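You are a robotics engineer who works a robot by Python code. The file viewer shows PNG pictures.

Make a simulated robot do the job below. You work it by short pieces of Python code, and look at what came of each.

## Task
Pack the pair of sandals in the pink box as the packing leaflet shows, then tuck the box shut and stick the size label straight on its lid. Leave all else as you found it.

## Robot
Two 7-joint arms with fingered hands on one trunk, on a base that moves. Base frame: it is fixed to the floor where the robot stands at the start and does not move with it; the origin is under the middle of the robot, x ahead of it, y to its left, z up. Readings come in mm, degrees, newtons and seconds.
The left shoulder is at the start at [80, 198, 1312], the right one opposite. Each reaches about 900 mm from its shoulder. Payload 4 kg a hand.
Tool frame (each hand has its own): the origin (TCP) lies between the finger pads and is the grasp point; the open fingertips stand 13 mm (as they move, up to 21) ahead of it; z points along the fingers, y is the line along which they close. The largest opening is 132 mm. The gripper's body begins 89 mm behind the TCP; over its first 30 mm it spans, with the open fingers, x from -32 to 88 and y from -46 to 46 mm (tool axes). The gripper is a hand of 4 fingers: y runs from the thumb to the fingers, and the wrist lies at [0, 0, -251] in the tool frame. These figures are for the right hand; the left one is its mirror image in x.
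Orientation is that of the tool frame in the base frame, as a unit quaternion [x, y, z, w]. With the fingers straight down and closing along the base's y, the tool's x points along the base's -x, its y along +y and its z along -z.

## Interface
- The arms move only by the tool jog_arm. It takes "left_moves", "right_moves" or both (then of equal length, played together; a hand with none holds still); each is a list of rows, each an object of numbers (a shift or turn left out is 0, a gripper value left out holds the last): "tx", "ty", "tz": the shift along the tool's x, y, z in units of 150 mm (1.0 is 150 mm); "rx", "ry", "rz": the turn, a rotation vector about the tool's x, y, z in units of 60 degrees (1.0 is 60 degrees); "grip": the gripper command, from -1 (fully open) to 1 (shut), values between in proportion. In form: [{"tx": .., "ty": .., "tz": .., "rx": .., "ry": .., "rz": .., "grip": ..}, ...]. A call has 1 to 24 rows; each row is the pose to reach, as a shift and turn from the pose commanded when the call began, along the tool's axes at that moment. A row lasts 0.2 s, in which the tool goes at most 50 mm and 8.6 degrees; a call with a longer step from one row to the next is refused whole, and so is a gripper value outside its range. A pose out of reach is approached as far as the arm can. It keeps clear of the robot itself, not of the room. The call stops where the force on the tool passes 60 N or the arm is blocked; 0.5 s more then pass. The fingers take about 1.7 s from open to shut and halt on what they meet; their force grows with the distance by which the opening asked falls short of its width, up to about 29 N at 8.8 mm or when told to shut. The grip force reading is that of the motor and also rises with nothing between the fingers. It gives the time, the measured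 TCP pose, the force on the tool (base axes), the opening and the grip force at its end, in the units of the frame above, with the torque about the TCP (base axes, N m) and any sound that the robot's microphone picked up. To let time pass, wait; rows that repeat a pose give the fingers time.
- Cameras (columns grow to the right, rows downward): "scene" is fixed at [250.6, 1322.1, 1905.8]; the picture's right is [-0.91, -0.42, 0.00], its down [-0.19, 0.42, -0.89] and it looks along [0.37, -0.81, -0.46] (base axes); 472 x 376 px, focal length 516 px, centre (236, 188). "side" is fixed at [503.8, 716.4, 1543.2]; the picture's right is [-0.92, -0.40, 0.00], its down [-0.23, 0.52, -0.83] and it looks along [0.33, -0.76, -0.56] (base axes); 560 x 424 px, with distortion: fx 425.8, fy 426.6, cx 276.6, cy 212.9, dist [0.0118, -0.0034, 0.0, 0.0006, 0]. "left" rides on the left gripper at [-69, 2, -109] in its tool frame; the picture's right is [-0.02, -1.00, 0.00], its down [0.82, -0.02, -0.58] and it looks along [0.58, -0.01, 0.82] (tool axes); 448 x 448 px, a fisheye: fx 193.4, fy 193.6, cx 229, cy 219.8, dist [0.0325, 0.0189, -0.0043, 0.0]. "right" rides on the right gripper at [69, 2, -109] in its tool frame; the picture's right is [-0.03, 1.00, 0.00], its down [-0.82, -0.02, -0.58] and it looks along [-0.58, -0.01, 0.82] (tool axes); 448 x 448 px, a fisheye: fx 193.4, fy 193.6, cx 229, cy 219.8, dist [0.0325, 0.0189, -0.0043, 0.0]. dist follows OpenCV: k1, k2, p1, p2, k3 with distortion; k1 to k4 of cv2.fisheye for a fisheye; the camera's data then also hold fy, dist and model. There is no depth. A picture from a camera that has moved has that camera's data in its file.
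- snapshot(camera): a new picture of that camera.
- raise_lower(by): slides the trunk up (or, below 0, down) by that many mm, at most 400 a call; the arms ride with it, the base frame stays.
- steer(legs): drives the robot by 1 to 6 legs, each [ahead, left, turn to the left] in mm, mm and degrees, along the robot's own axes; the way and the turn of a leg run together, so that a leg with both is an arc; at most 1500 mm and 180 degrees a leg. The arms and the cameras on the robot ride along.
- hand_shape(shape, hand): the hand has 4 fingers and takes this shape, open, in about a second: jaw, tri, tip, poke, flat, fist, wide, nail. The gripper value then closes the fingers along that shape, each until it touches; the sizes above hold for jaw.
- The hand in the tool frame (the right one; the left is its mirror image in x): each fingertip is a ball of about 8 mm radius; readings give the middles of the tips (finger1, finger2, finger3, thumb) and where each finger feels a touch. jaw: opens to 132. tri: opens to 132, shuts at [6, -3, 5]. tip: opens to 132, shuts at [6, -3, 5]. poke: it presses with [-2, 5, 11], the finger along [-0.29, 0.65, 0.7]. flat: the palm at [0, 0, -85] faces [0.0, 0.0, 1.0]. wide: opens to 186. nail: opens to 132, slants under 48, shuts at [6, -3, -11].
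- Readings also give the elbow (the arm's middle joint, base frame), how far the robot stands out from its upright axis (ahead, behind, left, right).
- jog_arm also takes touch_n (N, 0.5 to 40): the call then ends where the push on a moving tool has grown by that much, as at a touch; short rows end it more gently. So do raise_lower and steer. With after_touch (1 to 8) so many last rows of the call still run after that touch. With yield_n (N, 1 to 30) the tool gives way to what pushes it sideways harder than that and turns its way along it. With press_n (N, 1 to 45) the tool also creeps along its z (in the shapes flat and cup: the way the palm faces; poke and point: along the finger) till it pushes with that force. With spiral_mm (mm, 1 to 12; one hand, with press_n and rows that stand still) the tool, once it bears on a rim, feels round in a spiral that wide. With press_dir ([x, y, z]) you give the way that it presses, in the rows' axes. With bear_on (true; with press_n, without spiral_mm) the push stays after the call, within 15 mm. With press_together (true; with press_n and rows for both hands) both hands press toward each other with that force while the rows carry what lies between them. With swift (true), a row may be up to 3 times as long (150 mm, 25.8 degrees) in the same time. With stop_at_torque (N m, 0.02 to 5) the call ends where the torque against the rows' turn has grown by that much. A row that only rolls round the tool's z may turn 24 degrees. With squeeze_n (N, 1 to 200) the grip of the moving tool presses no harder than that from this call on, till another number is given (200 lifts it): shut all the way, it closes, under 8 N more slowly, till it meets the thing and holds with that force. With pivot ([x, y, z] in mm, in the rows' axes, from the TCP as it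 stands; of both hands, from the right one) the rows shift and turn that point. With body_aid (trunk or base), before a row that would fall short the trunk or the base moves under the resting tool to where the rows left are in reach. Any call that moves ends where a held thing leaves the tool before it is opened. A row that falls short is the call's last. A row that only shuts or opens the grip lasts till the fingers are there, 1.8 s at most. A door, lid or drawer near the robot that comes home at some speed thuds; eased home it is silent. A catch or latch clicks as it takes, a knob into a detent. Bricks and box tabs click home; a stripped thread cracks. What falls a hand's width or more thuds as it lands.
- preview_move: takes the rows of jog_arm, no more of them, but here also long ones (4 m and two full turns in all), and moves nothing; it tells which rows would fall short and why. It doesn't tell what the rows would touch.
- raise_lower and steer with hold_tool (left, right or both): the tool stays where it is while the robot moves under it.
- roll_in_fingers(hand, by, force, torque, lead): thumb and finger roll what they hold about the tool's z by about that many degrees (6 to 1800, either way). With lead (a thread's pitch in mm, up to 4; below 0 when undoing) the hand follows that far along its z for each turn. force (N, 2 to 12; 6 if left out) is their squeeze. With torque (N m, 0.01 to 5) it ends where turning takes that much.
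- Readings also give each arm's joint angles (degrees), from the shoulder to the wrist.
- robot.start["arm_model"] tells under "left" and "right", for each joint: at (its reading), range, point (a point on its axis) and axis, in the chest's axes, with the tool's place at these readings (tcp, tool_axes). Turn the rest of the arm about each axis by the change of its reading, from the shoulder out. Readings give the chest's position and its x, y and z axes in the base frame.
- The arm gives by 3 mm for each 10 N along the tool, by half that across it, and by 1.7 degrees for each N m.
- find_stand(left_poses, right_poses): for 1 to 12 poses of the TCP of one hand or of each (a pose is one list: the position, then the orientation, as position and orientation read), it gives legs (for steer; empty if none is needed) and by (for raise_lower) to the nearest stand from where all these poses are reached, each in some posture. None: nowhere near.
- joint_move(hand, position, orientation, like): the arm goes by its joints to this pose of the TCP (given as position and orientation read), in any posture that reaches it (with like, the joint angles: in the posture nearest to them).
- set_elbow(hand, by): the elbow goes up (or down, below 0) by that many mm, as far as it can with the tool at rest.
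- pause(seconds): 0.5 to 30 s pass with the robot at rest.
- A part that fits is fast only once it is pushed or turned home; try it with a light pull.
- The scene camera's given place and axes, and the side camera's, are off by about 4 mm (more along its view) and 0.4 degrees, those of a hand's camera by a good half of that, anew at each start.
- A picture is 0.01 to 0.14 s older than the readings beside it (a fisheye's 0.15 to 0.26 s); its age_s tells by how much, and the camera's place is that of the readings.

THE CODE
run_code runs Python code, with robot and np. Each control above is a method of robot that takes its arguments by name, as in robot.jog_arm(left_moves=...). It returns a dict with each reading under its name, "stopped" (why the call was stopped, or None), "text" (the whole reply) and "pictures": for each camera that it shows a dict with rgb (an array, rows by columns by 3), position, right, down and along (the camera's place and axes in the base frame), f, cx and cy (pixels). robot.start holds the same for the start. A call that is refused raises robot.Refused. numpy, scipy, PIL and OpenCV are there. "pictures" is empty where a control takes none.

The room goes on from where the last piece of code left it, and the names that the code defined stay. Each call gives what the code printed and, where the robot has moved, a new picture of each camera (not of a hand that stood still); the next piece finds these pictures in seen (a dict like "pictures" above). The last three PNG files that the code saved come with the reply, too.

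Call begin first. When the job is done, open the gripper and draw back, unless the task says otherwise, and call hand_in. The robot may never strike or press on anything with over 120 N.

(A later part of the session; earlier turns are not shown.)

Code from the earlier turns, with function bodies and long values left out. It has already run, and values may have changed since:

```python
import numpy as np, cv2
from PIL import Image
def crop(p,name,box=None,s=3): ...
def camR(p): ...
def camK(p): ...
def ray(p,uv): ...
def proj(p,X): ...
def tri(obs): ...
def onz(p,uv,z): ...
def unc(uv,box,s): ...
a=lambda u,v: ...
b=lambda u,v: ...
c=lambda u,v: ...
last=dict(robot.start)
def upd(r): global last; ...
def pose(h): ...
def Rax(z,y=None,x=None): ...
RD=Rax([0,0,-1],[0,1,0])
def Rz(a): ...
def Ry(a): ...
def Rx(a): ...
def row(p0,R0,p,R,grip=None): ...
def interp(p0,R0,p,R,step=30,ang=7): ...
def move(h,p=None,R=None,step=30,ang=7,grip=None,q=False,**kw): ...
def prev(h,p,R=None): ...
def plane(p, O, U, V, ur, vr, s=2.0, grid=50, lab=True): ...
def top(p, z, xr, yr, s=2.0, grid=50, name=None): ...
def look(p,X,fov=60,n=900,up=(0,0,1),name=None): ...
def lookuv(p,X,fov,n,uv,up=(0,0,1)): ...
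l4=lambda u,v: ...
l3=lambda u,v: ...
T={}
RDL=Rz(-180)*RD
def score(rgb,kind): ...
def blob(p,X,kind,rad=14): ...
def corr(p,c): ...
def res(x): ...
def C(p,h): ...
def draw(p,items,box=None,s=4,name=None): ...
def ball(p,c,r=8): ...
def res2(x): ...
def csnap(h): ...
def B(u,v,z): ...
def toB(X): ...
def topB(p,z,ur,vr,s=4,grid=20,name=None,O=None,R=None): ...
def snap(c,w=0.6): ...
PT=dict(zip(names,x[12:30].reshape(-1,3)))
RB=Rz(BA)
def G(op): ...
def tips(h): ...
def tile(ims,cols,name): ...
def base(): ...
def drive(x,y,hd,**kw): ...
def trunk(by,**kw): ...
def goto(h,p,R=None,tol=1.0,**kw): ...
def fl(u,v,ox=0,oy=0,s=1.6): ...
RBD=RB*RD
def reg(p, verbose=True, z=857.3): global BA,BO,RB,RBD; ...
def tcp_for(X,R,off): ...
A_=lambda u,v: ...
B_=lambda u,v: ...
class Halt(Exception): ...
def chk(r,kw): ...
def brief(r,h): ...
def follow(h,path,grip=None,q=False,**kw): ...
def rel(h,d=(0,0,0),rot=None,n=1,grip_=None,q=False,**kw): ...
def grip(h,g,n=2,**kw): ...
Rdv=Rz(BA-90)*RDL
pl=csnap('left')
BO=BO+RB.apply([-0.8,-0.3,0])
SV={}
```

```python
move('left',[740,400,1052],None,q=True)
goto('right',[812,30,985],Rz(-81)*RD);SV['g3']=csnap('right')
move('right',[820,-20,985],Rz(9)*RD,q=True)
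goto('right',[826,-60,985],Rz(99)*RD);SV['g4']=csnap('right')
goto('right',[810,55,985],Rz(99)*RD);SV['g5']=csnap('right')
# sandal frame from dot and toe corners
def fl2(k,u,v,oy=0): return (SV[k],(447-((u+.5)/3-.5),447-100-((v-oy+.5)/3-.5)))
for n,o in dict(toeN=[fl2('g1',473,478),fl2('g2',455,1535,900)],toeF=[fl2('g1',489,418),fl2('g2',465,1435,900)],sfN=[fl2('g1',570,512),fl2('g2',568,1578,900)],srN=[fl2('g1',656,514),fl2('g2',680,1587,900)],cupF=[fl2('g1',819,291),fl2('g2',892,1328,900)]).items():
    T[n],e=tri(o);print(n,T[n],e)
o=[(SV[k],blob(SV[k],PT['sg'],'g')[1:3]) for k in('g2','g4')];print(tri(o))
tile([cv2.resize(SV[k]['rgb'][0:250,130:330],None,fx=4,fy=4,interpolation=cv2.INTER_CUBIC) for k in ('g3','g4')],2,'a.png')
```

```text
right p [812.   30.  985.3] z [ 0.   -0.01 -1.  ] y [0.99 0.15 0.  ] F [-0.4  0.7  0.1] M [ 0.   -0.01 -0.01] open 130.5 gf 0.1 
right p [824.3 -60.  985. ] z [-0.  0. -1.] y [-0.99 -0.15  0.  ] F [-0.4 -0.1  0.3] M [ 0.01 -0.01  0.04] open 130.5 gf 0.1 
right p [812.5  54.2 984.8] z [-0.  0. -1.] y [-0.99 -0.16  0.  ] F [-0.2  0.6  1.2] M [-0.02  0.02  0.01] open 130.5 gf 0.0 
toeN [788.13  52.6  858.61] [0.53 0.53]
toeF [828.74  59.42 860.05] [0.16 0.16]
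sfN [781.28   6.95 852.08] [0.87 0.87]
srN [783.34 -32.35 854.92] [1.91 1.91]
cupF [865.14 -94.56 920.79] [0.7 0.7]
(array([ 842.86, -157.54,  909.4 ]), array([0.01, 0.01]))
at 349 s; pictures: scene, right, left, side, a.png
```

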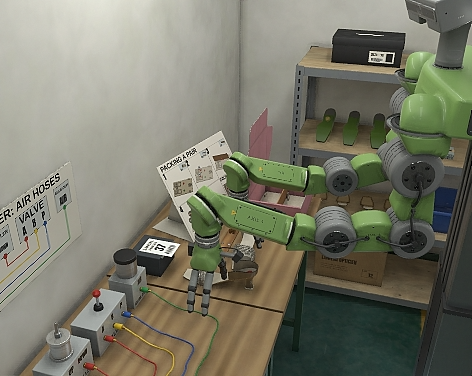

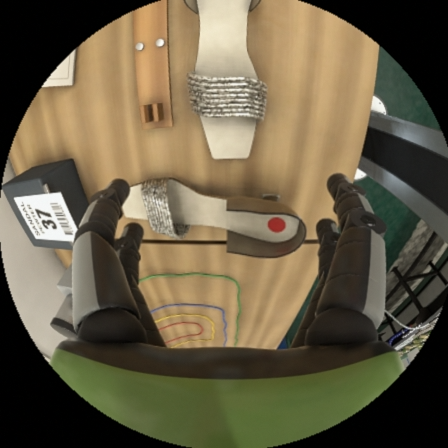

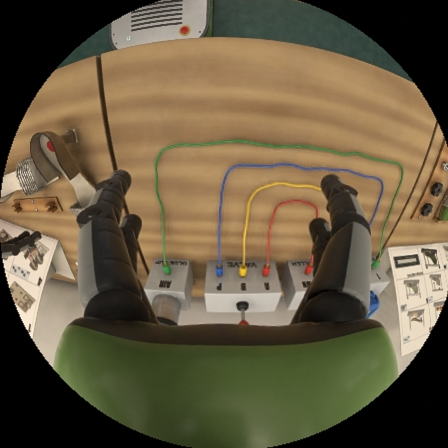

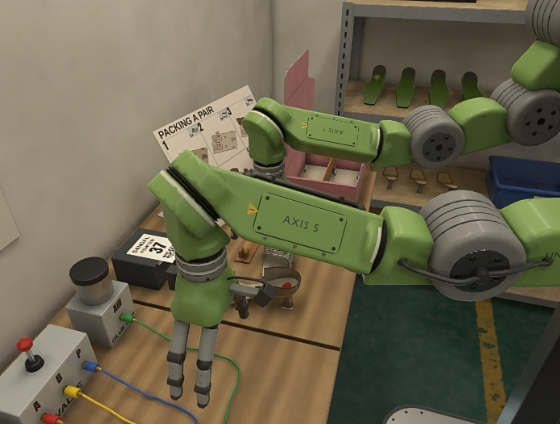

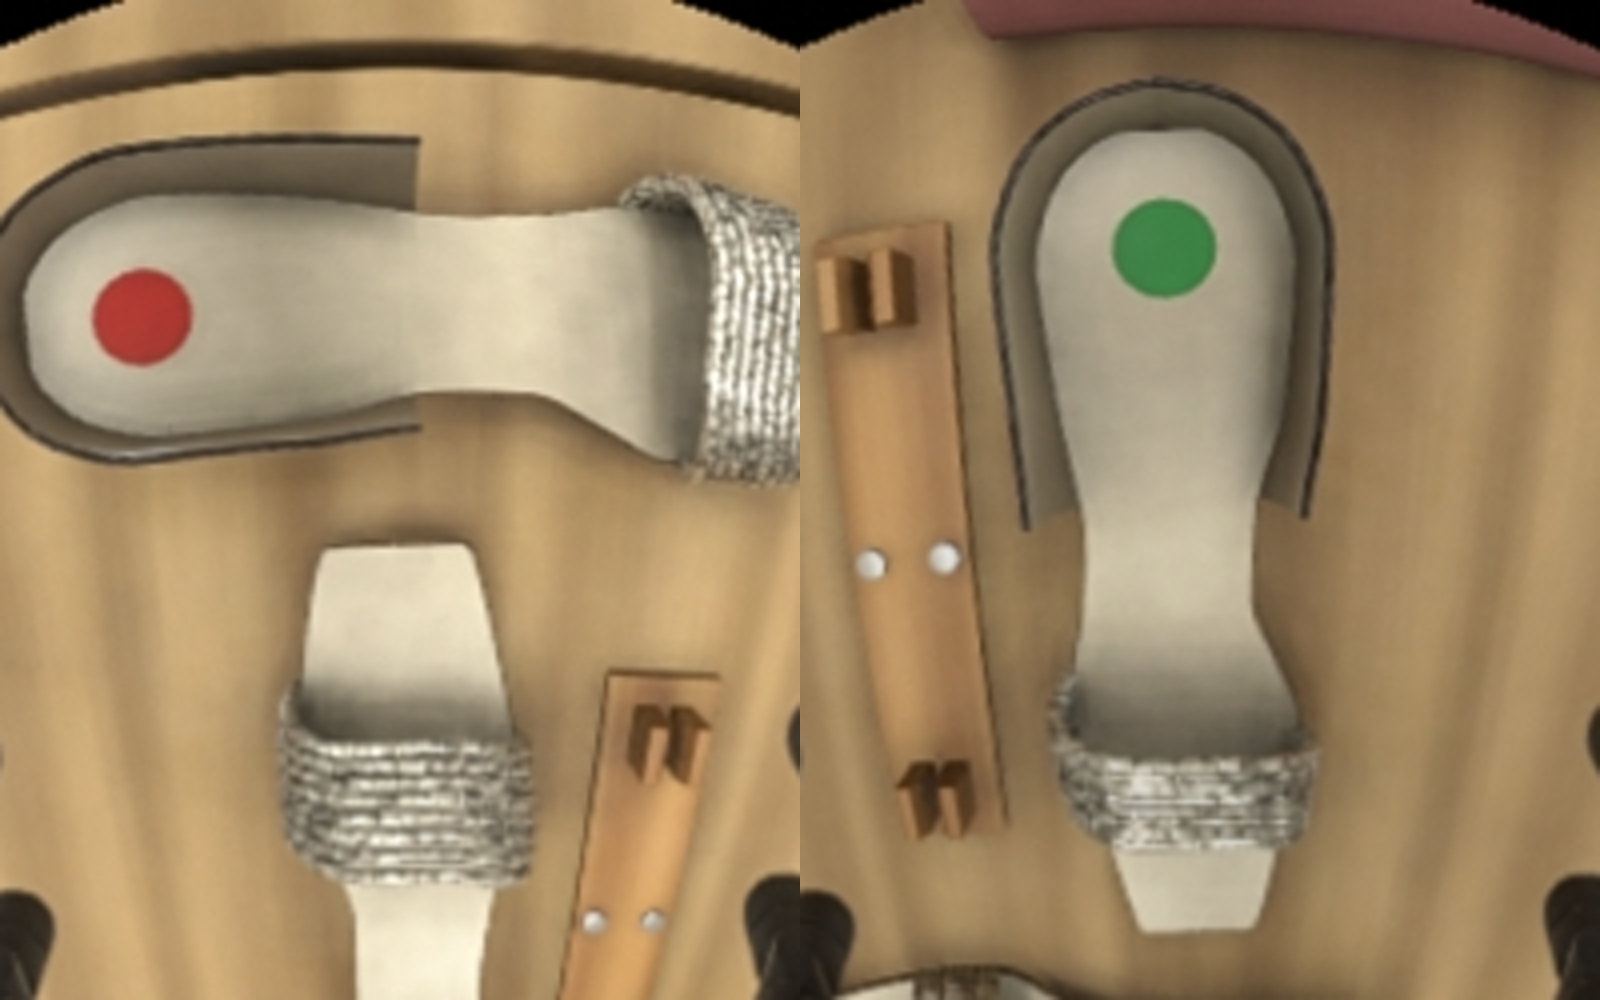

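```python
g3=lambda u,v:(SV['g3'],unc((u,v),(130,0),4))
g4=lambda u,v:(SV['g4'],unc((u-800,v),(130,0),4))
SO=np.array([842.86,-157.5,0]);
for n,o in dict(front=[g3(405,741),g4(1192,851)],rear=[g3(415,884),g4(1188,758)],toeN=[g3(322,548),g4(1256,929),fl2('g1',473,478),fl2('g2',455,1535,900)],toeF=[g3(469,544),g4(1141,933),fl2('g1',489,418),fl2('g2',465,1435,900)]).items():
    T[n],e=tri(o);print(n,T[n],e)
tm=(T['toeN']+T['toeF'])/2;print('toe heading',np.degrees(np.arctan2(*(tm-SO)[[1,0]])),np.linalg.norm((tm-SO)[:2]))
cupN=onz(*g4(1304,518),920.8);cupF=onz(*g4(1026,529),920.8);cm=(cupN+cupF)/2
print(cupN,cupF,np.degrees(np.arctan2(*(cm-SO)[[1,0]])),np.degrees(np.arctan2(*(cupF-cupN)[[1,0]]))+90)
SH=99.3;RS=Rz(SH)
for n in('front','rear','toeN','toeF','sfN','srN','cupF'):print(n,RS.inv().apply(T[n]-SO))
ims=[topB(SV[k],z,(115,195),(-55,55),5,10,O=SO,R=RS) for k,z in(('g3',T['front'][2]),('g5',T['front'][2]),('g4',T['rear'][2]),('g5',T['rear'][2]))]
tile(ims,2,'a.png')
topB(SV['g1'],854,(-40,40),(-40,40),8,10,O=SO,R=RS,name='b.png')
```

```text
front [816.64   4.96 885.89] [0.27 0.27]
rear [823.56 -34.08 900.84] [0.81 0.81]
toeN [786.89  52.18 860.66] [0.7  0.79 1.19 0.88]
toeF [828.7   59.32 860.83] [0.69 1.37 0.64 0.21]
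toe heading 99.33757394384887 216.11333797191563
[ 806.5  -104.08  920.8 ] [864.79 -94.89 920.8 ] 97.09169827892667 98.95268980314688
front [164.57  -0.38 885.89]
rear [124.92  -0.9  900.84]
toeN [215.97  21.35 860.66]
toeF [216.26 -21.06 860.83]
sfN [172.24  34.19 852.08]
srN [133.13  38.52 854.92]
cupF [ 58.51 -32.16 920.79]
at 349 s; pictures: a.png, b.png
```

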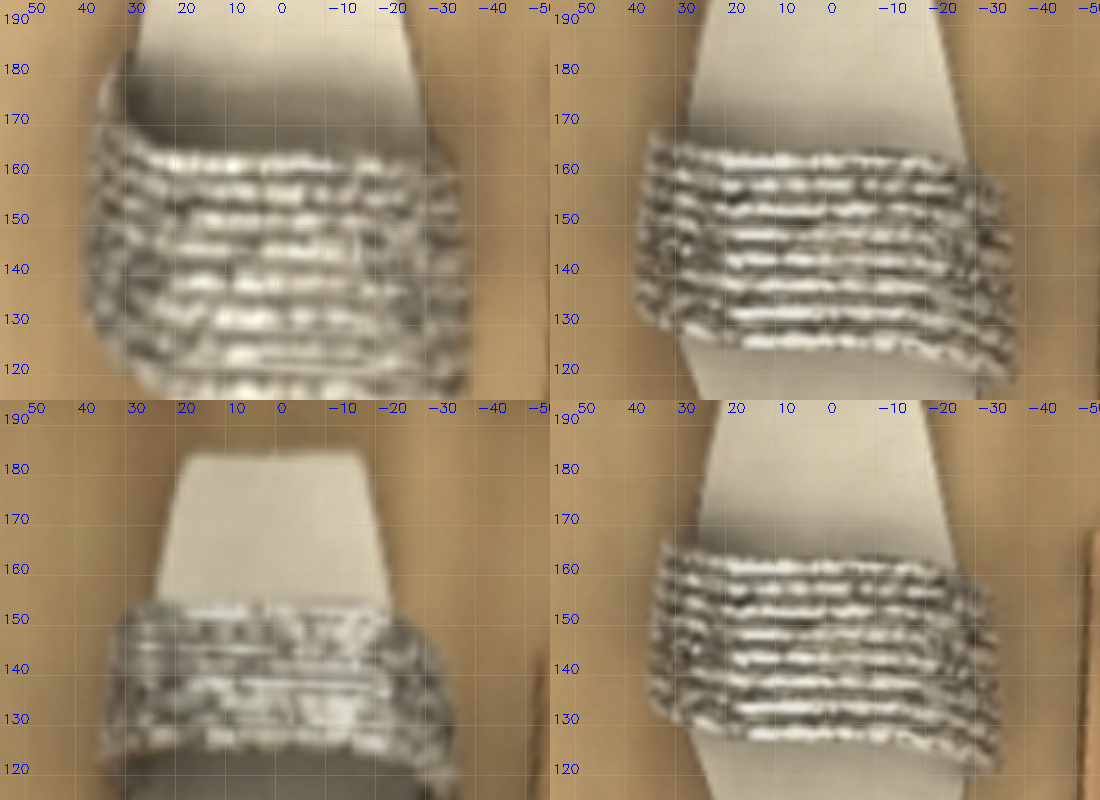

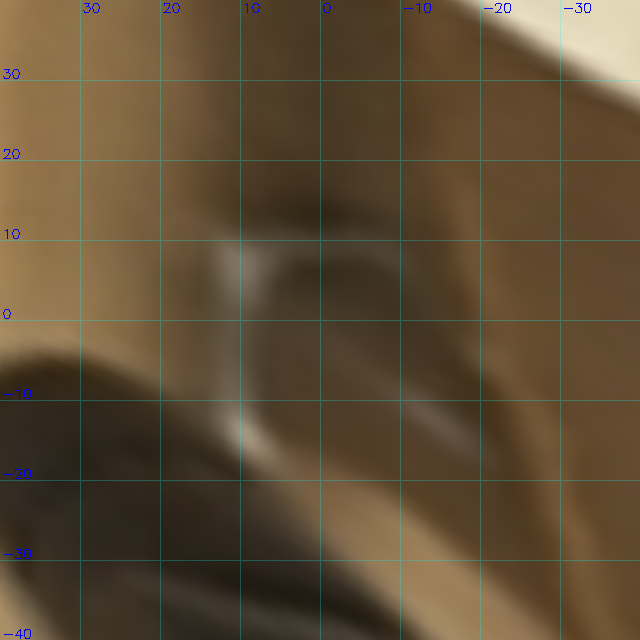

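```python
sl=np.radians(20.6)
def strap_pose(O,hd,skew,camside):
    # camside=+1: camera on the sandal's left (+l)
    R=Rz(hd);c=np.array([O[0],O[1],0])+R.apply([144.75,0,893.4])
    n=R.apply([np.sin(sl),0,np.cos(sl)]);a_=R.apply([np.cos(sl),0,-np.sin(sl)]);l=R.apply([0,1,0])
    return c,n,Rax(-n,x=camside*(l+skew*a_))
cg,ng,Rg=strap_pose(SO,SH,0.05,1)
print(cg,ng,Rg.as_matrix())
move('right',[812,10,1000],Rz(50)*RD,q=True)
move('right',cg+ng*80,Rg,q=True)
grip('right',G(8),2,squeeze_n=25)
goto('right',cg+ng*30,Rg,step=15)
r=rel('right',-ng*22,n=15,touch_n=2)
pp,R=pose('right');print('TCP over c',(pp-cg)@ng,R.inv().apply(cg-pp))
rel('right',ng*15,n=2,q=True)
```

```text
[819.47 -14.65 893.4 ] [-0.06  0.35  0.94] [[-0.99 -0.1   0.06]
 [-0.12  0.93 -0.35]
 [-0.02 -0.35 -0.94]]
right p [815.1  12.7 967.3] z [ 0.05 -0.35 -0.93] y [-0.12  0.93 -0.36] F [ 0.1  0.3 -0.2] M [0.01 0.   0.03] open 7.4 gf 0.1 
right p [817.8  -4.6 920.6] z [ 0.06 -0.35 -0.94] y [-0.1   0.93 -0.35] F [ 0.5  0.1 -0.1] M [-0.01  0.02 -0.01] open 6.9 gf 0.1 
right p [818.5 -11.3 909.1] z [ 0.06 -0.35 -0.94] y [-0.1   0.93 -0.35] F [0.3 0.3 0. ] M [ 0.01 -0.03  0.03] open 7.0 gf 0.0 STOP: stopped in row 11 (right hand): the force on the tool changed by as much as was asked; the commanded pose now 
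TCP over c 15.91525716371648 [-0.29  2.27 15.92]
at 361 s; pictures: scene, right, side
```

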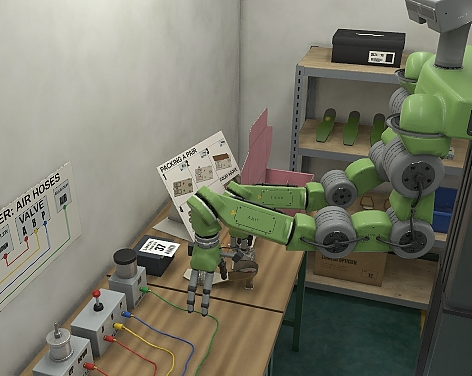

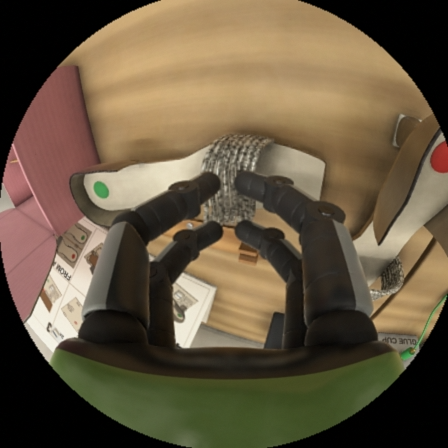

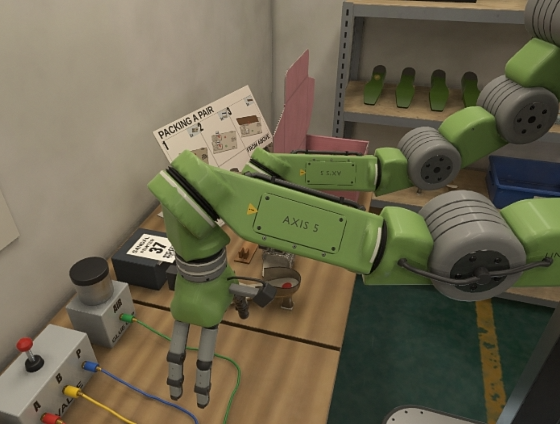

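```python
r=rel('right',-ng*21,n=14,touch_n=3.5)
pp,R=pose('right');print('TCP over c',(pp-cg)@ng,R.inv().apply(cg-pp))
rel('right',ng*10,n=2,q=True)
grip('right',G(54),2)
goto('right',cg+ng*4.3,Rg,step=5)
p=csnap('right');pp,R=pose('right');print(R.inv().apply(cg-pp))
def toolplane(p,z,xr,yr,s=5,name=None,grid=10):
    pp,R=p['pose']
    im=plane(p,pp+R.apply([0,0,z]),R.apply([0,1,0]),R.apply([-1,0,0]),yr,(-xr[1],-xr[0]),s).copy();ov=im.copy()
    for x in range(int(np.ceil(xr[0]/grid))*grid,xr[1],grid):
        v=int((xr[1]-x)*s);cv2.line(ov,(0,v),(im.shape[1],v),(0,255,255),1)
        for I in(im,ov):cv2.putText(I,str(x),(2,v-2),0,.45,(255,0,0),1)
    for y in range(int(np.ceil(yr[0]/grid))*grid,yr[1],grid):
        u=int((y-yr[0])*s);cv2.line(ov,(u,0),(u,im.shape[0]),(0,255,255),1)
        for I in(im,ov):cv2.putText(I,str(y),(u+2,12),0,.45,(255,0,0),1)
    im=cv2.addWeighted(im,.75,ov,.25,0)
    if name: Image.fromarray(im).save(name)
    return im
toolplane(p,4,(-50,50),(-60,60),7,'a.png')
```

```text
right p [817.9 -10.1 906.7] z [ 0.06 -0.35 -0.94] y [-0.1   0.93 -0.35] F [-0.2 -0.2  0.7] M [ 0.01  0.02 -0.01] open 8.1 gf 0.1 STOP: stopped in row 13 (right hand): the force on the tool changed by as much as was asked; the commanded pose now 
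    touch [None, None, [-15.0, -9.3, 14.4], None]
TCP over c 14.11948998122408 [-0.76  0.26 14.12]
right p [816.2  -6.4 917.8] z [ 0.06 -0.35 -0.94] y [-0.1   0.93 -0.35] F [0.6 0.2 0. ] M [ 0.04  0.   -0.02] open 53.9 gf 0.1 
right p [818.  -13.7 897.2] z [ 0.05 -0.35 -0.93] y [-0.1   0.93 -0.36] F [-0.5 -0.2 -0.4] M [ 0.01 -0.03 -0.01] open 53.8 gf 0.1 
[-0.65 -0.03  2.27]
at 369 s; pictures: scene, right, side, a.png
```

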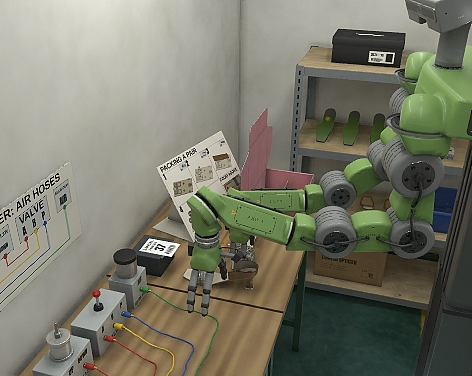

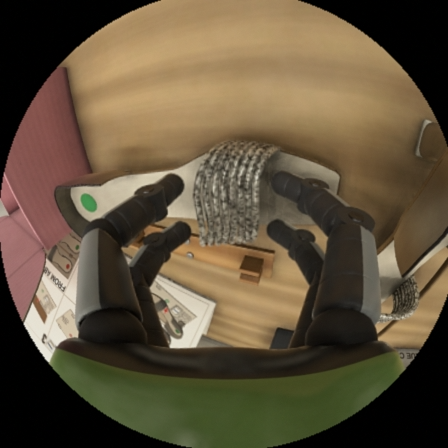

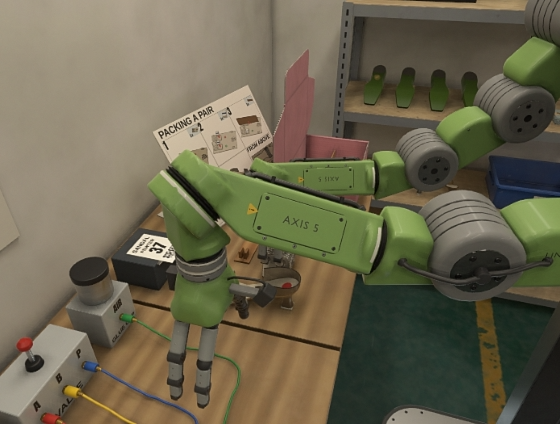

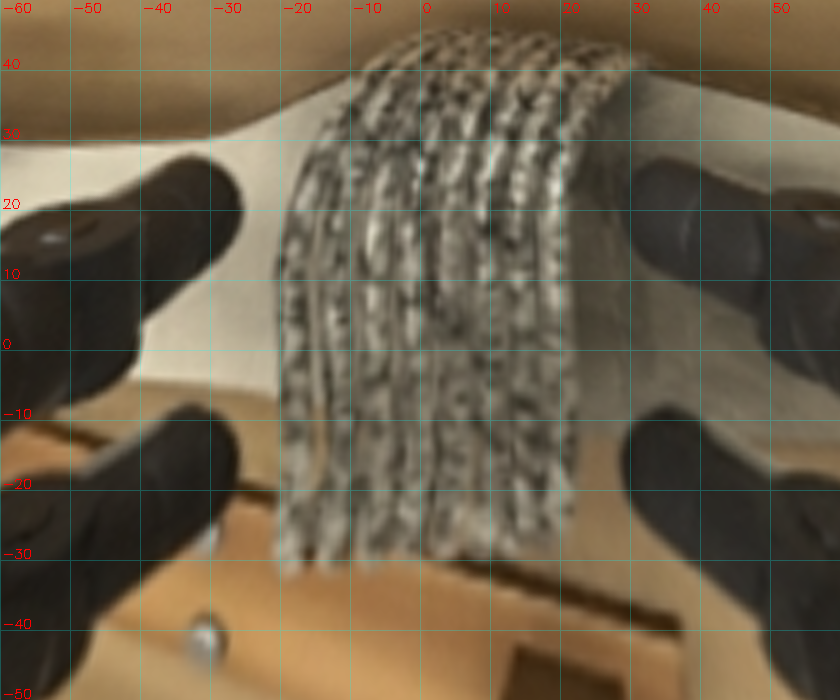

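```python
grip('right',1,2,squeeze_n=6)
grip('right',1,2,squeeze_n=22)
p0_=csnap('right')
rel('right',[0,0,12],n=6)
p1_=csnap('right');brief(last,'right')
for p in(p0_,p1_):
    b_=blob(p,[842.86,-157.5,909.4+(12 if p is p1_ else 0)],'g',25);print(b_)
tile([cv2.resize(p['rgb'][120:300,40:380],None,fx=4,fy=4,interpolation=cv2.INTER_CUBIC) for p in(p0_,p1_)],1,'a.png')
```

```text
right p [818.7 -14.2 895.3] z [ 0.05 -0.35 -0.93] y [-0.09  0.93 -0.36] F [-0.4 -0.8  0.1] M [-0.04 -0.02 -0.02] open 35.2 gf 5.7 
    touch [[19.3, 20.1, 5.6], [-17.5, 20.7, 5.0], [-19.0, -19.8, 3.8], [17.2, -19.6, 6.3]]
right p [818.8 -13.9 895.3] z [ 0.05 -0.35 -0.93] y [-0.1   0.93 -0.36] F [-0.4  1.  -0.7] M [-0.06  0.02  0.  ] open 17.7 gf 22.5 
    touch [[21.0, 23.3, -26.5], [-19.1, 25.5, -27.0], None, [17.9, -15.0, -21.1]]
right p [818.9 -13.8 907.7] z [ 0.05 -0.35 -0.93] y [-0.1   0.93 -0.36] F [ 0.5 -1.  -1. ] M [-0.02  0.01 -0.01] open 8.4 gf 22.0 
    touch [[21.8, 22.7, -29.2], [-19.1, 24.3, -29.7], None, [17.8, -14.2, -20.9]]
right p [818.9 -13.7 907.6] z [ 0.05 -0.35 -0.93] y [-0.1   0.93 -0.36] F [ 0.5  0.1 -1.5] M [-0.02 -0.04 -0.03] open 8.4 gf 21.9 
    touch [[20.6, 22.9, -29.3], [-18.7, 24.7, -29.1], None, [18.2, -13.4, -21.1]]
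(np.float64(9.302655766056924), np.float64(95.18217225043165), np.float64(208.33786215305125), np.int64(175))
(np.float64(16.631904648247858), np.float64(103.88922275943611), np.float64(201.92152721133724), np.int64(153))
at 374 s; pictures: scene, right, side, a.png
```

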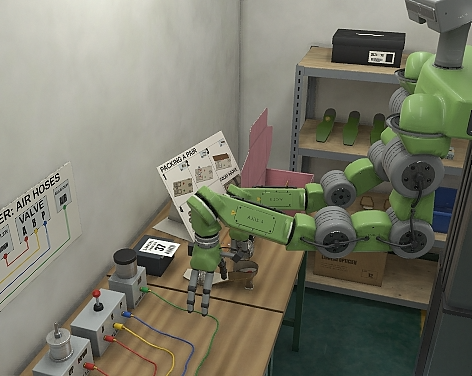

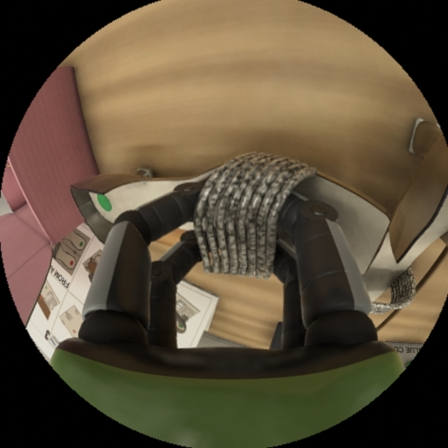

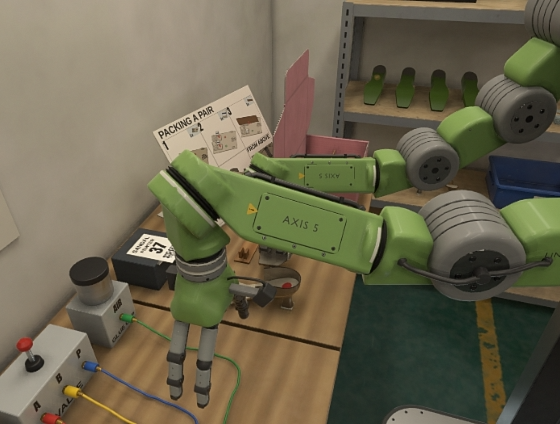

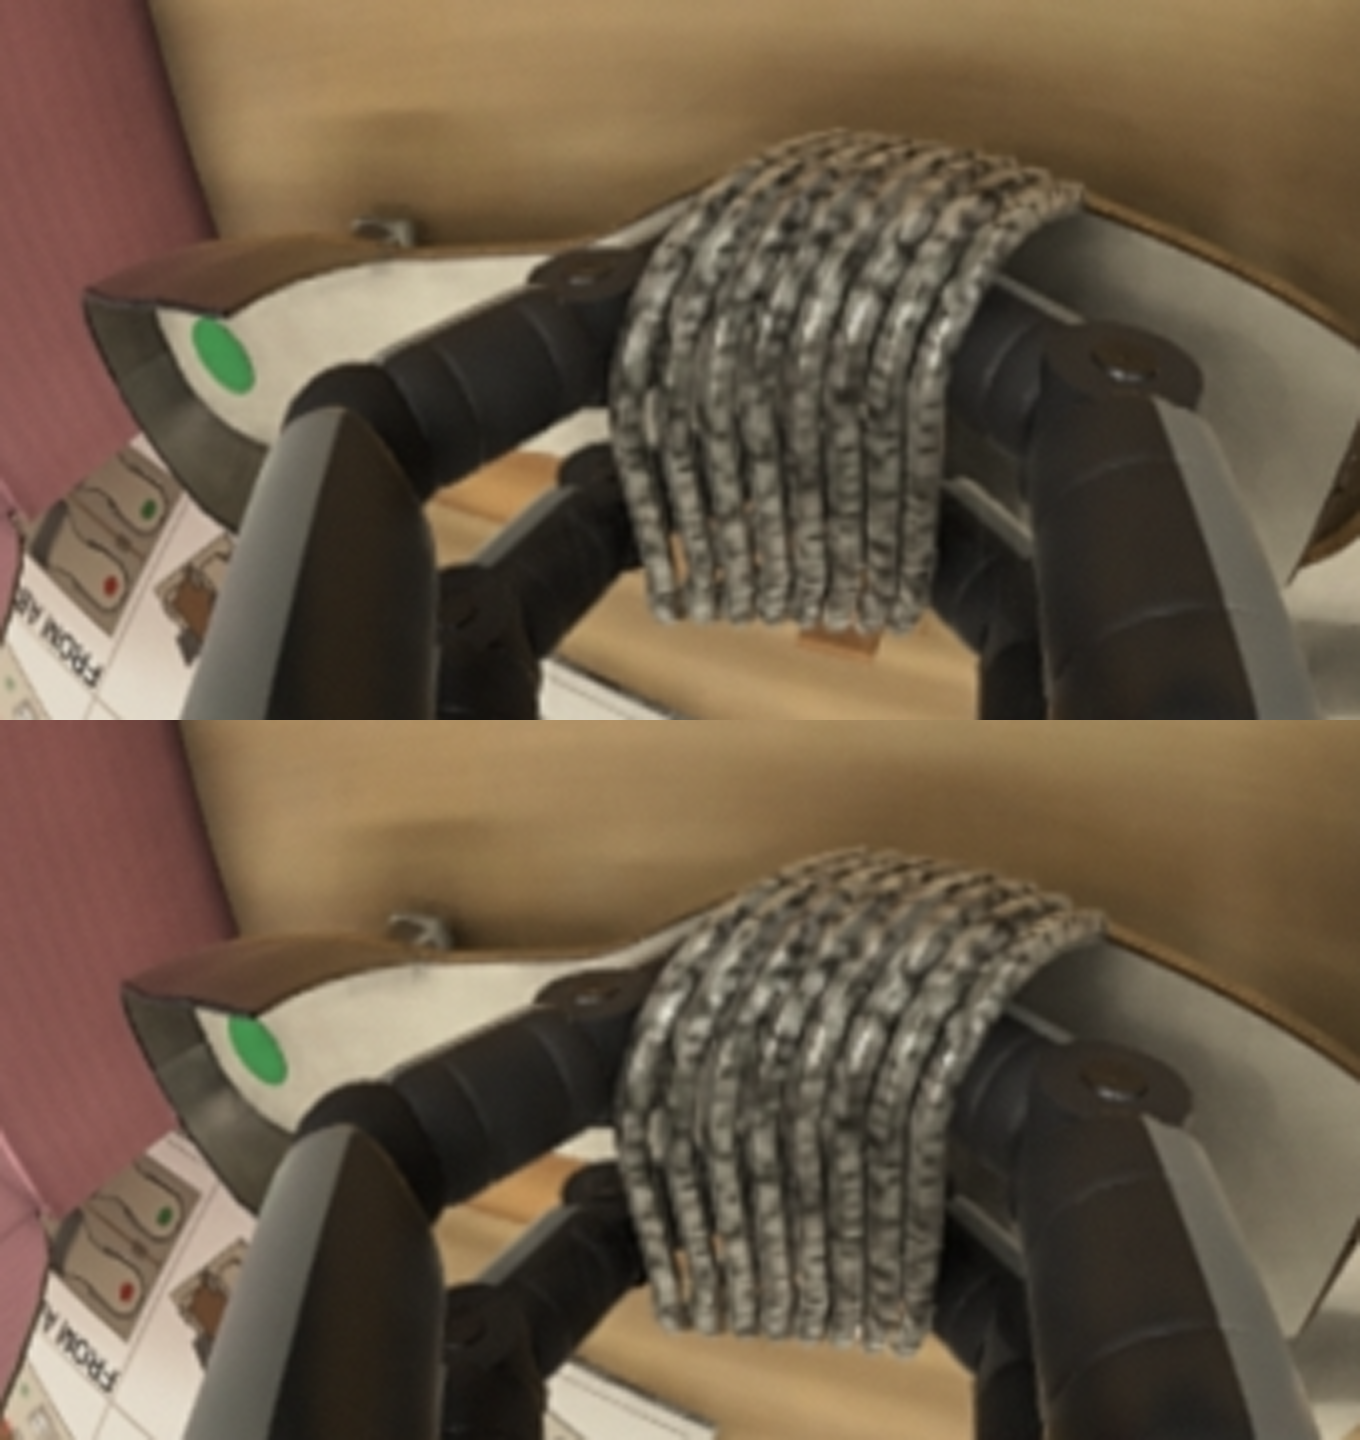

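```python
print(last['right_fingertips'])
rel('right',[0,0,-12],n=6)
rows=[{'grip':G(o)} for o in np.linspace(12,56,12)]
r=upd(robot.jog_arm(right_moves=rows));brief(r,'right')
p=csnap('right');print(blob(p,[842.86,-157.5,909.4],'g',25))
toolplane(p,4,(-50,50),(-60,60),7,'a.png')
```

```text
[[17.8, 1.3, 0.4], [-18.5, 5.0, 1.3], [-17.8, -4.3, 0.7], [18.5, -7.7, 2.7]]
right p [818.9 -14.  901.5] z [ 0.05 -0.35 -0.93] y [-0.1   0.93 -0.36] F [ 0.8  0.6 -1. ] M [-0.05 -0.01 -0.02] open 7.3 gf 22.2 STOP: stopped in row 6 (right hand): the held thing left the tool; the commanded pose is now the measured one
    touch [[20.1, 24.5, -30.7], [-19.1, 25.4, -30.6], None, None]
Traceback (most recent call last):
  File "code55", line 3, in <module>
    rel('right',[0,0,-12],n=6)
    ~~~^^^^^^^^^^^^^^^^^^^^^^^
  File "code39", line 26, in rel
    chk(r,kw)
    ~~~^^^^^^
  File "code39", line 5, in chk
    raise Halt(r['stopped'] or [l for l in r['text'].split('\n') if 'out of reach' in l])
Halt: stopped in row 6 (right hand): the held thing left the tool; the commanded pose is now the measured one
at 376 s; pictures: scene, right, side
```

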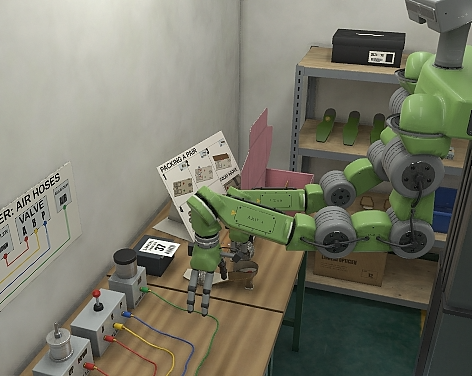

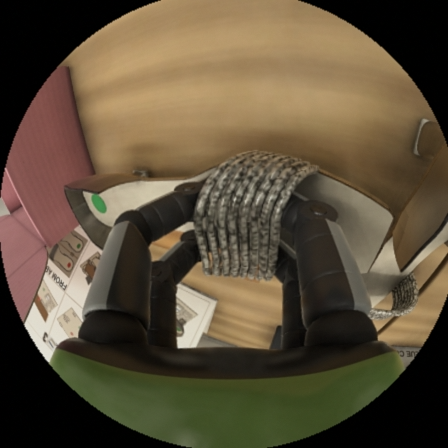

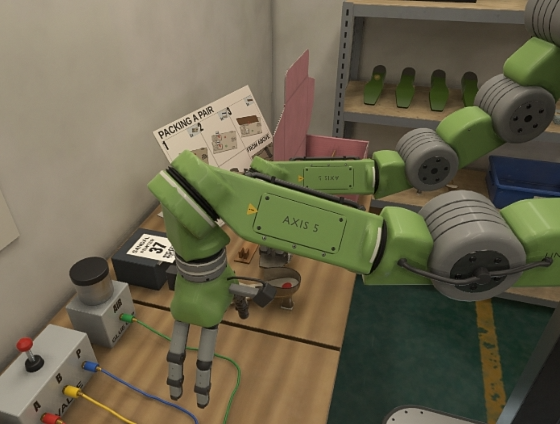

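```python
r=upd(robot.jog_arm(right_moves=[row(*pose('right'),pose('right')[0]+[0,0,-2*i],pose('right')[1]) for i in(1,2,3,4)],touch_n=4));brief(r,'right')
for o in np.linspace(12,56,12):
    r=upd(robot.jog_arm(right_moves=[{'grip':G(o)}]));print(r['right_opening'],r['right_grip_force'],r.get('right_touch'),r['stopped'],[l for l in r['text'].split('\n') if 'sound' in l or 'hear' in l])
p=csnap('right');print(blob(p,[842.86,-157.5,909.4],'g',25))
toolplane(p,4,(-50,50),(-60,60),7,'a.png')
```

```text
right p [820.2 -13.2 893.1] z [ 0.05 -0.35 -0.93] y [-0.1   0.93 -0.36] F [-0.2  1.2  0. ] M [-0.11  0.    0.01] open 7.3 gf 21.6 
    touch [[18.7, 23.9, -31.7], [-18.8, 26.8, -31.1], None, None]
13.0 0.2 [[13.2, 16.0, 15.2], [-18.6, 29.4, -24.0], None, None] None []
16.2 0.1 [None, [-18.3, 29.9, -21.3], None, None] None []
19.9 0.2 [None, [-17.2, 30.0, -22.5], None, None] None []
22.9 0.1 [None, [-18.9, 31.2, -19.9], None, None] None []
27.1 0.1 [None, [-17.7, 32.9, -18.6], None, None] None []
30.9 0.2 [None, [-17.9, 34.3, -17.7], None, None] None []
35.8 0.1 [None, [-17.5, 35.0, -16.3], None, None] None []
38.9 0.1 [None, [-18.0, 36.2, -14.5], None, None] None []
43.7 0.0 [None, [-18.7, 35.9, -11.2], None, None] None []
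48.0 0.1 [None, [-19.7, 37.2, -10.0], None, None] None []
51.5 0.1 [None, [-18.5, 37.0, -10.0], None, None] None []
55.1 0.0 [[19.3, 37.5, -8.7], [-19.5, 38.2, -8.4], None, None] None []
(np.float64(11.601313719189628), np.float64(95.72597084040703), np.float64(206.42005799156178), np.int64(239))
at 388 s; pictures: scene, right, side, a.png
```

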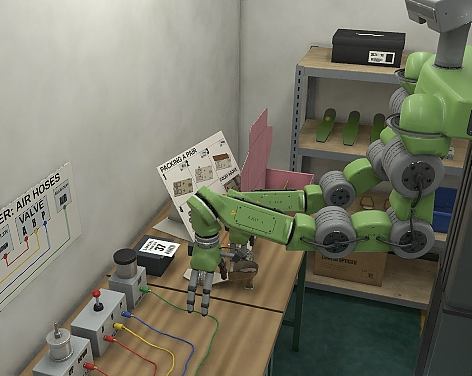

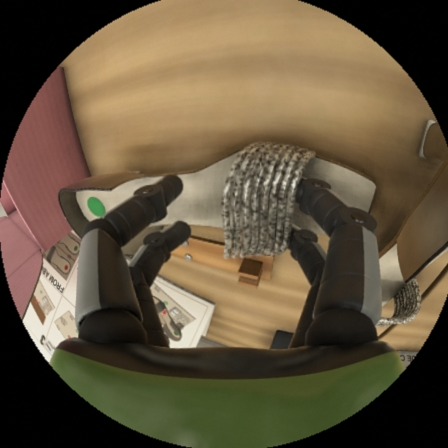

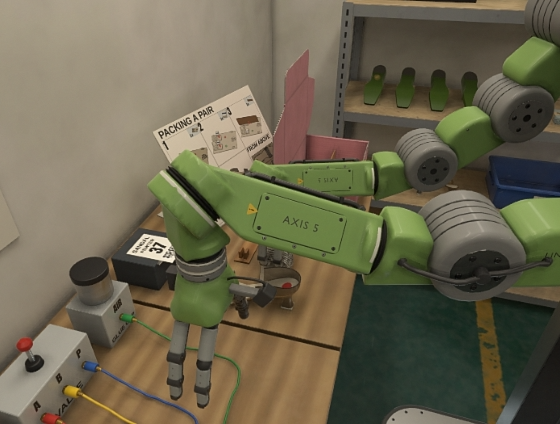

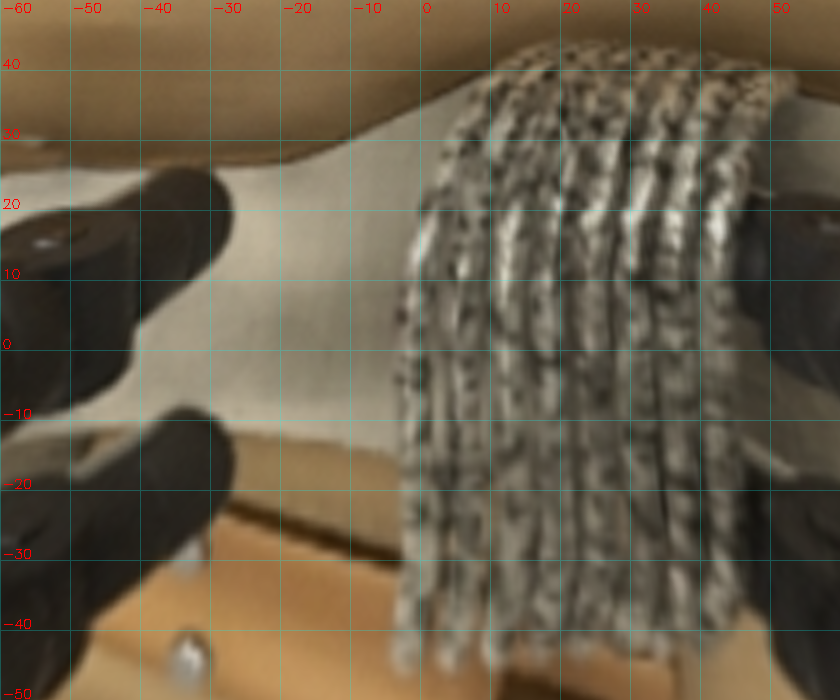

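```python
sdir=RS.apply([1,0,0])
r=rel('right',sdir*16+[0,0,3],n=8,touch_n=4)
p=csnap('right');toolplane(p,4,(-50,50),(-60,60),5,'a.png')
```

```text
right p [817.4   2.  894.9] z [ 0.05 -0.35 -0.93] y [-0.1   0.93 -0.36] F [ 0.3 -0.2  1. ] M [-0.01 -0.01  0.03] open 55.1 gf 0.1
at 391 s; pictures: scene, right, side, a.png
```

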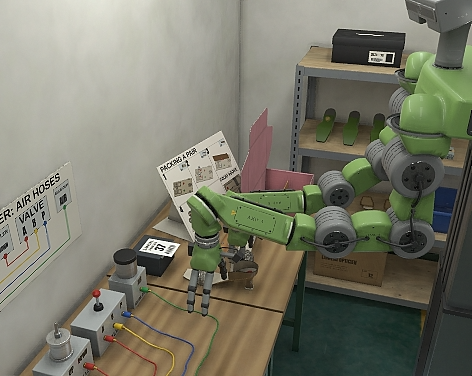

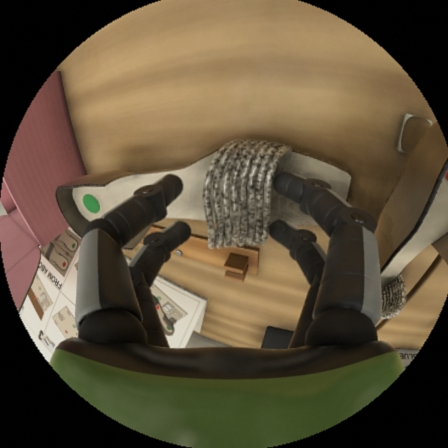

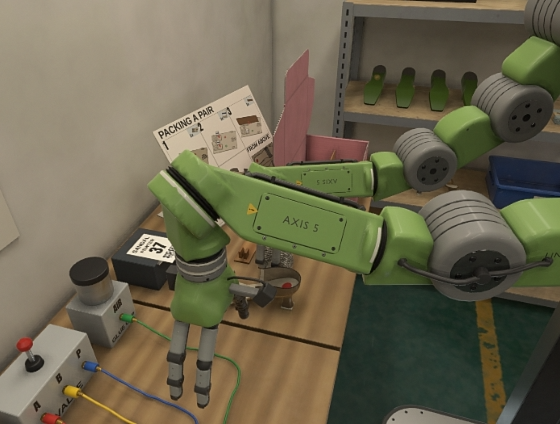

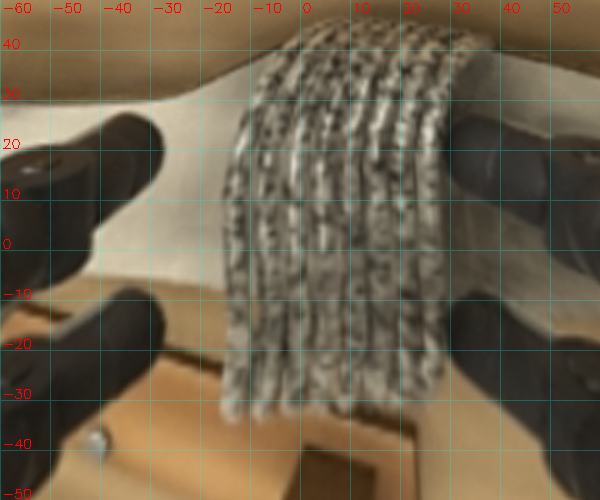

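```python
b_=blob(p,[839,-135,909.4],'g',25);d_=onz(p,b_[1:3],909.4);print(d_,RS.inv().apply(d_-SO))
pp,R=pose('right')
cg2=cg+sdir*22.5
print(R.inv().apply(cg2-pp))
rel('right',R.apply([0,6,0])+ng*2,n=2,q=True)
pp,R=pose('right');print(R.inv().apply(cg2-pp))
p=csnap('right');pp,R=pose('right');print(R.inv().apply(cg2-pp))
toolplane(p,4,(-50,50),(-60,60),5,'a.png')
```

```text
[ 838.99 -134.68  909.4 ] [ 23.15   0.13 909.4 ]
[ 0.86  5.93 -0.66]
[ 0.17 -0.16  1.66]
[0.24 0.17 1.64]
at 392 s; pictures: scene, right, side, a.png
```

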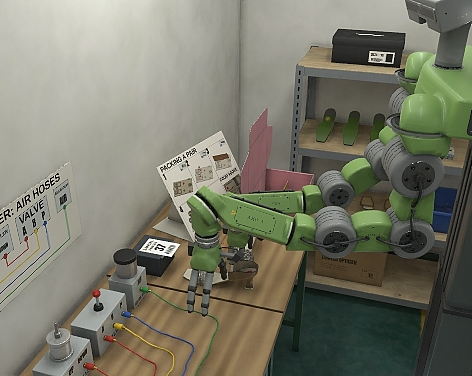

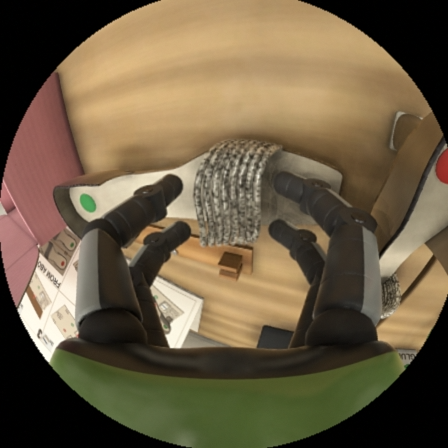

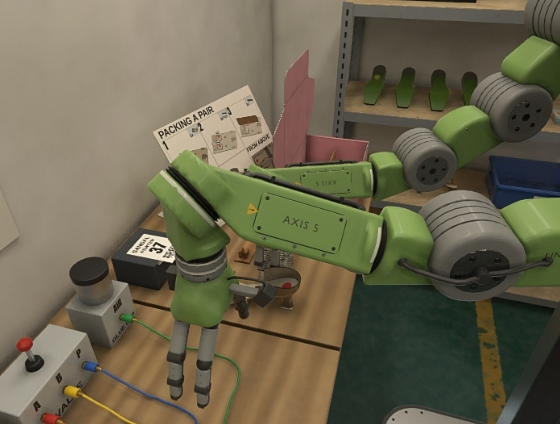

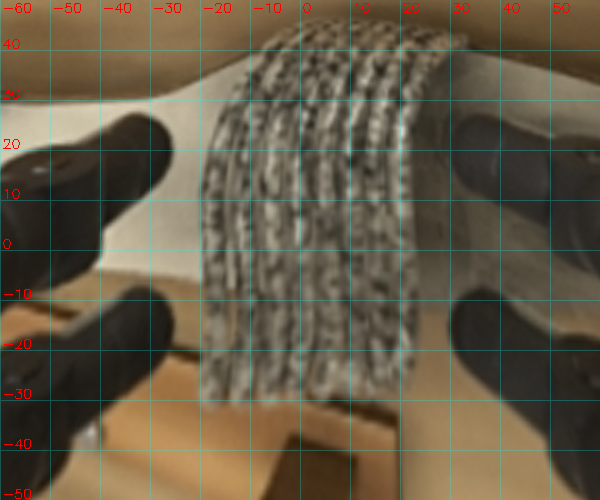

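```python
rel('right',ng*1.2,q=True)
grip('right',1,2,squeeze_n=6);print(last['right_fingertips'])
p0_=csnap('right');Zg=pose('right')[0].copy()
rel('right',[0,0,15],n=8);print(last['right_fingertips'])
p1_=csnap('right');brief(last,'right')
for p in(p0_,p1_):
    b_=blob(p,[839,-134.7,909.4+(15 if p is p1_ else 0)],'g',25);print(b_)
tile([cv2.resize(p['rgb'][120:300,40:380],None,fx=4,fy=4,interpolation=cv2.INTER_CUBIC) for p in(p0_,p1_)],1,'a.png')
```

```text
right p [816.1   9.1 897.2] z [ 0.05 -0.35 -0.93] y [-0.1   0.93 -0.36] F [ 0.6 -0.2  0.6] M [ 0.02  0.04 -0.04] open 34.8 gf 6.3 
    touch [[19.5, 20.7, 3.3], [-18.2, 22.7, 3.0], [-20.1, -18.7, 2.6], [17.2, -19.9, 4.3]]
[[18.0, 26.1, 4.6], [-18.0, 26.3, 5.4], [-18.3, -23.4, 5.8], [18.2, -23.9, 4.5]]
right p [816.4  10.3 910.9] z [ 0.05 -0.35 -0.93] y [-0.1   0.93 -0.36] F [-0.1 -1.3 -1. ] M [-0.03 -0.03  0.05] open 19.6 gf 6.3 
    touch [[21.1, 24.6, -13.2], [-19.0, 25.7, -13.7], [-19.7, -14.3, -9.3], [16.5, -13.2, -7.4]]
[[17.8, 14.7, 2.8], [-18.5, 14.8, 2.9], [-18.4, -9.6, 2.1], [18.1, -13.7, 4.1]]
right p [816.5  10.4 910.9] z [ 0.05 -0.35 -0.93] y [-0.1   0.93 -0.36] F [-0.3 -0.3 -1.7] M [-0.05  0.03  0.02] open 18.3 gf 6.3 
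    touch [[21.5, 24.6, -12.8], [-18.4, 26.5, -13.2], [-20.1, -15.1, -9.1], [17.1, -13.7, -8.5]]
(np.float64(2.8730167481628928), np.float64(89.50368293808934), np.float64(203.18479565517146), np.int64(203))
(np.float64(17.091273711531496), np.float64(104.04383954901473), np.float64(198.19738206181654), np.int64(168))
at 398 s; pictures: scene, right, side, a.png
```

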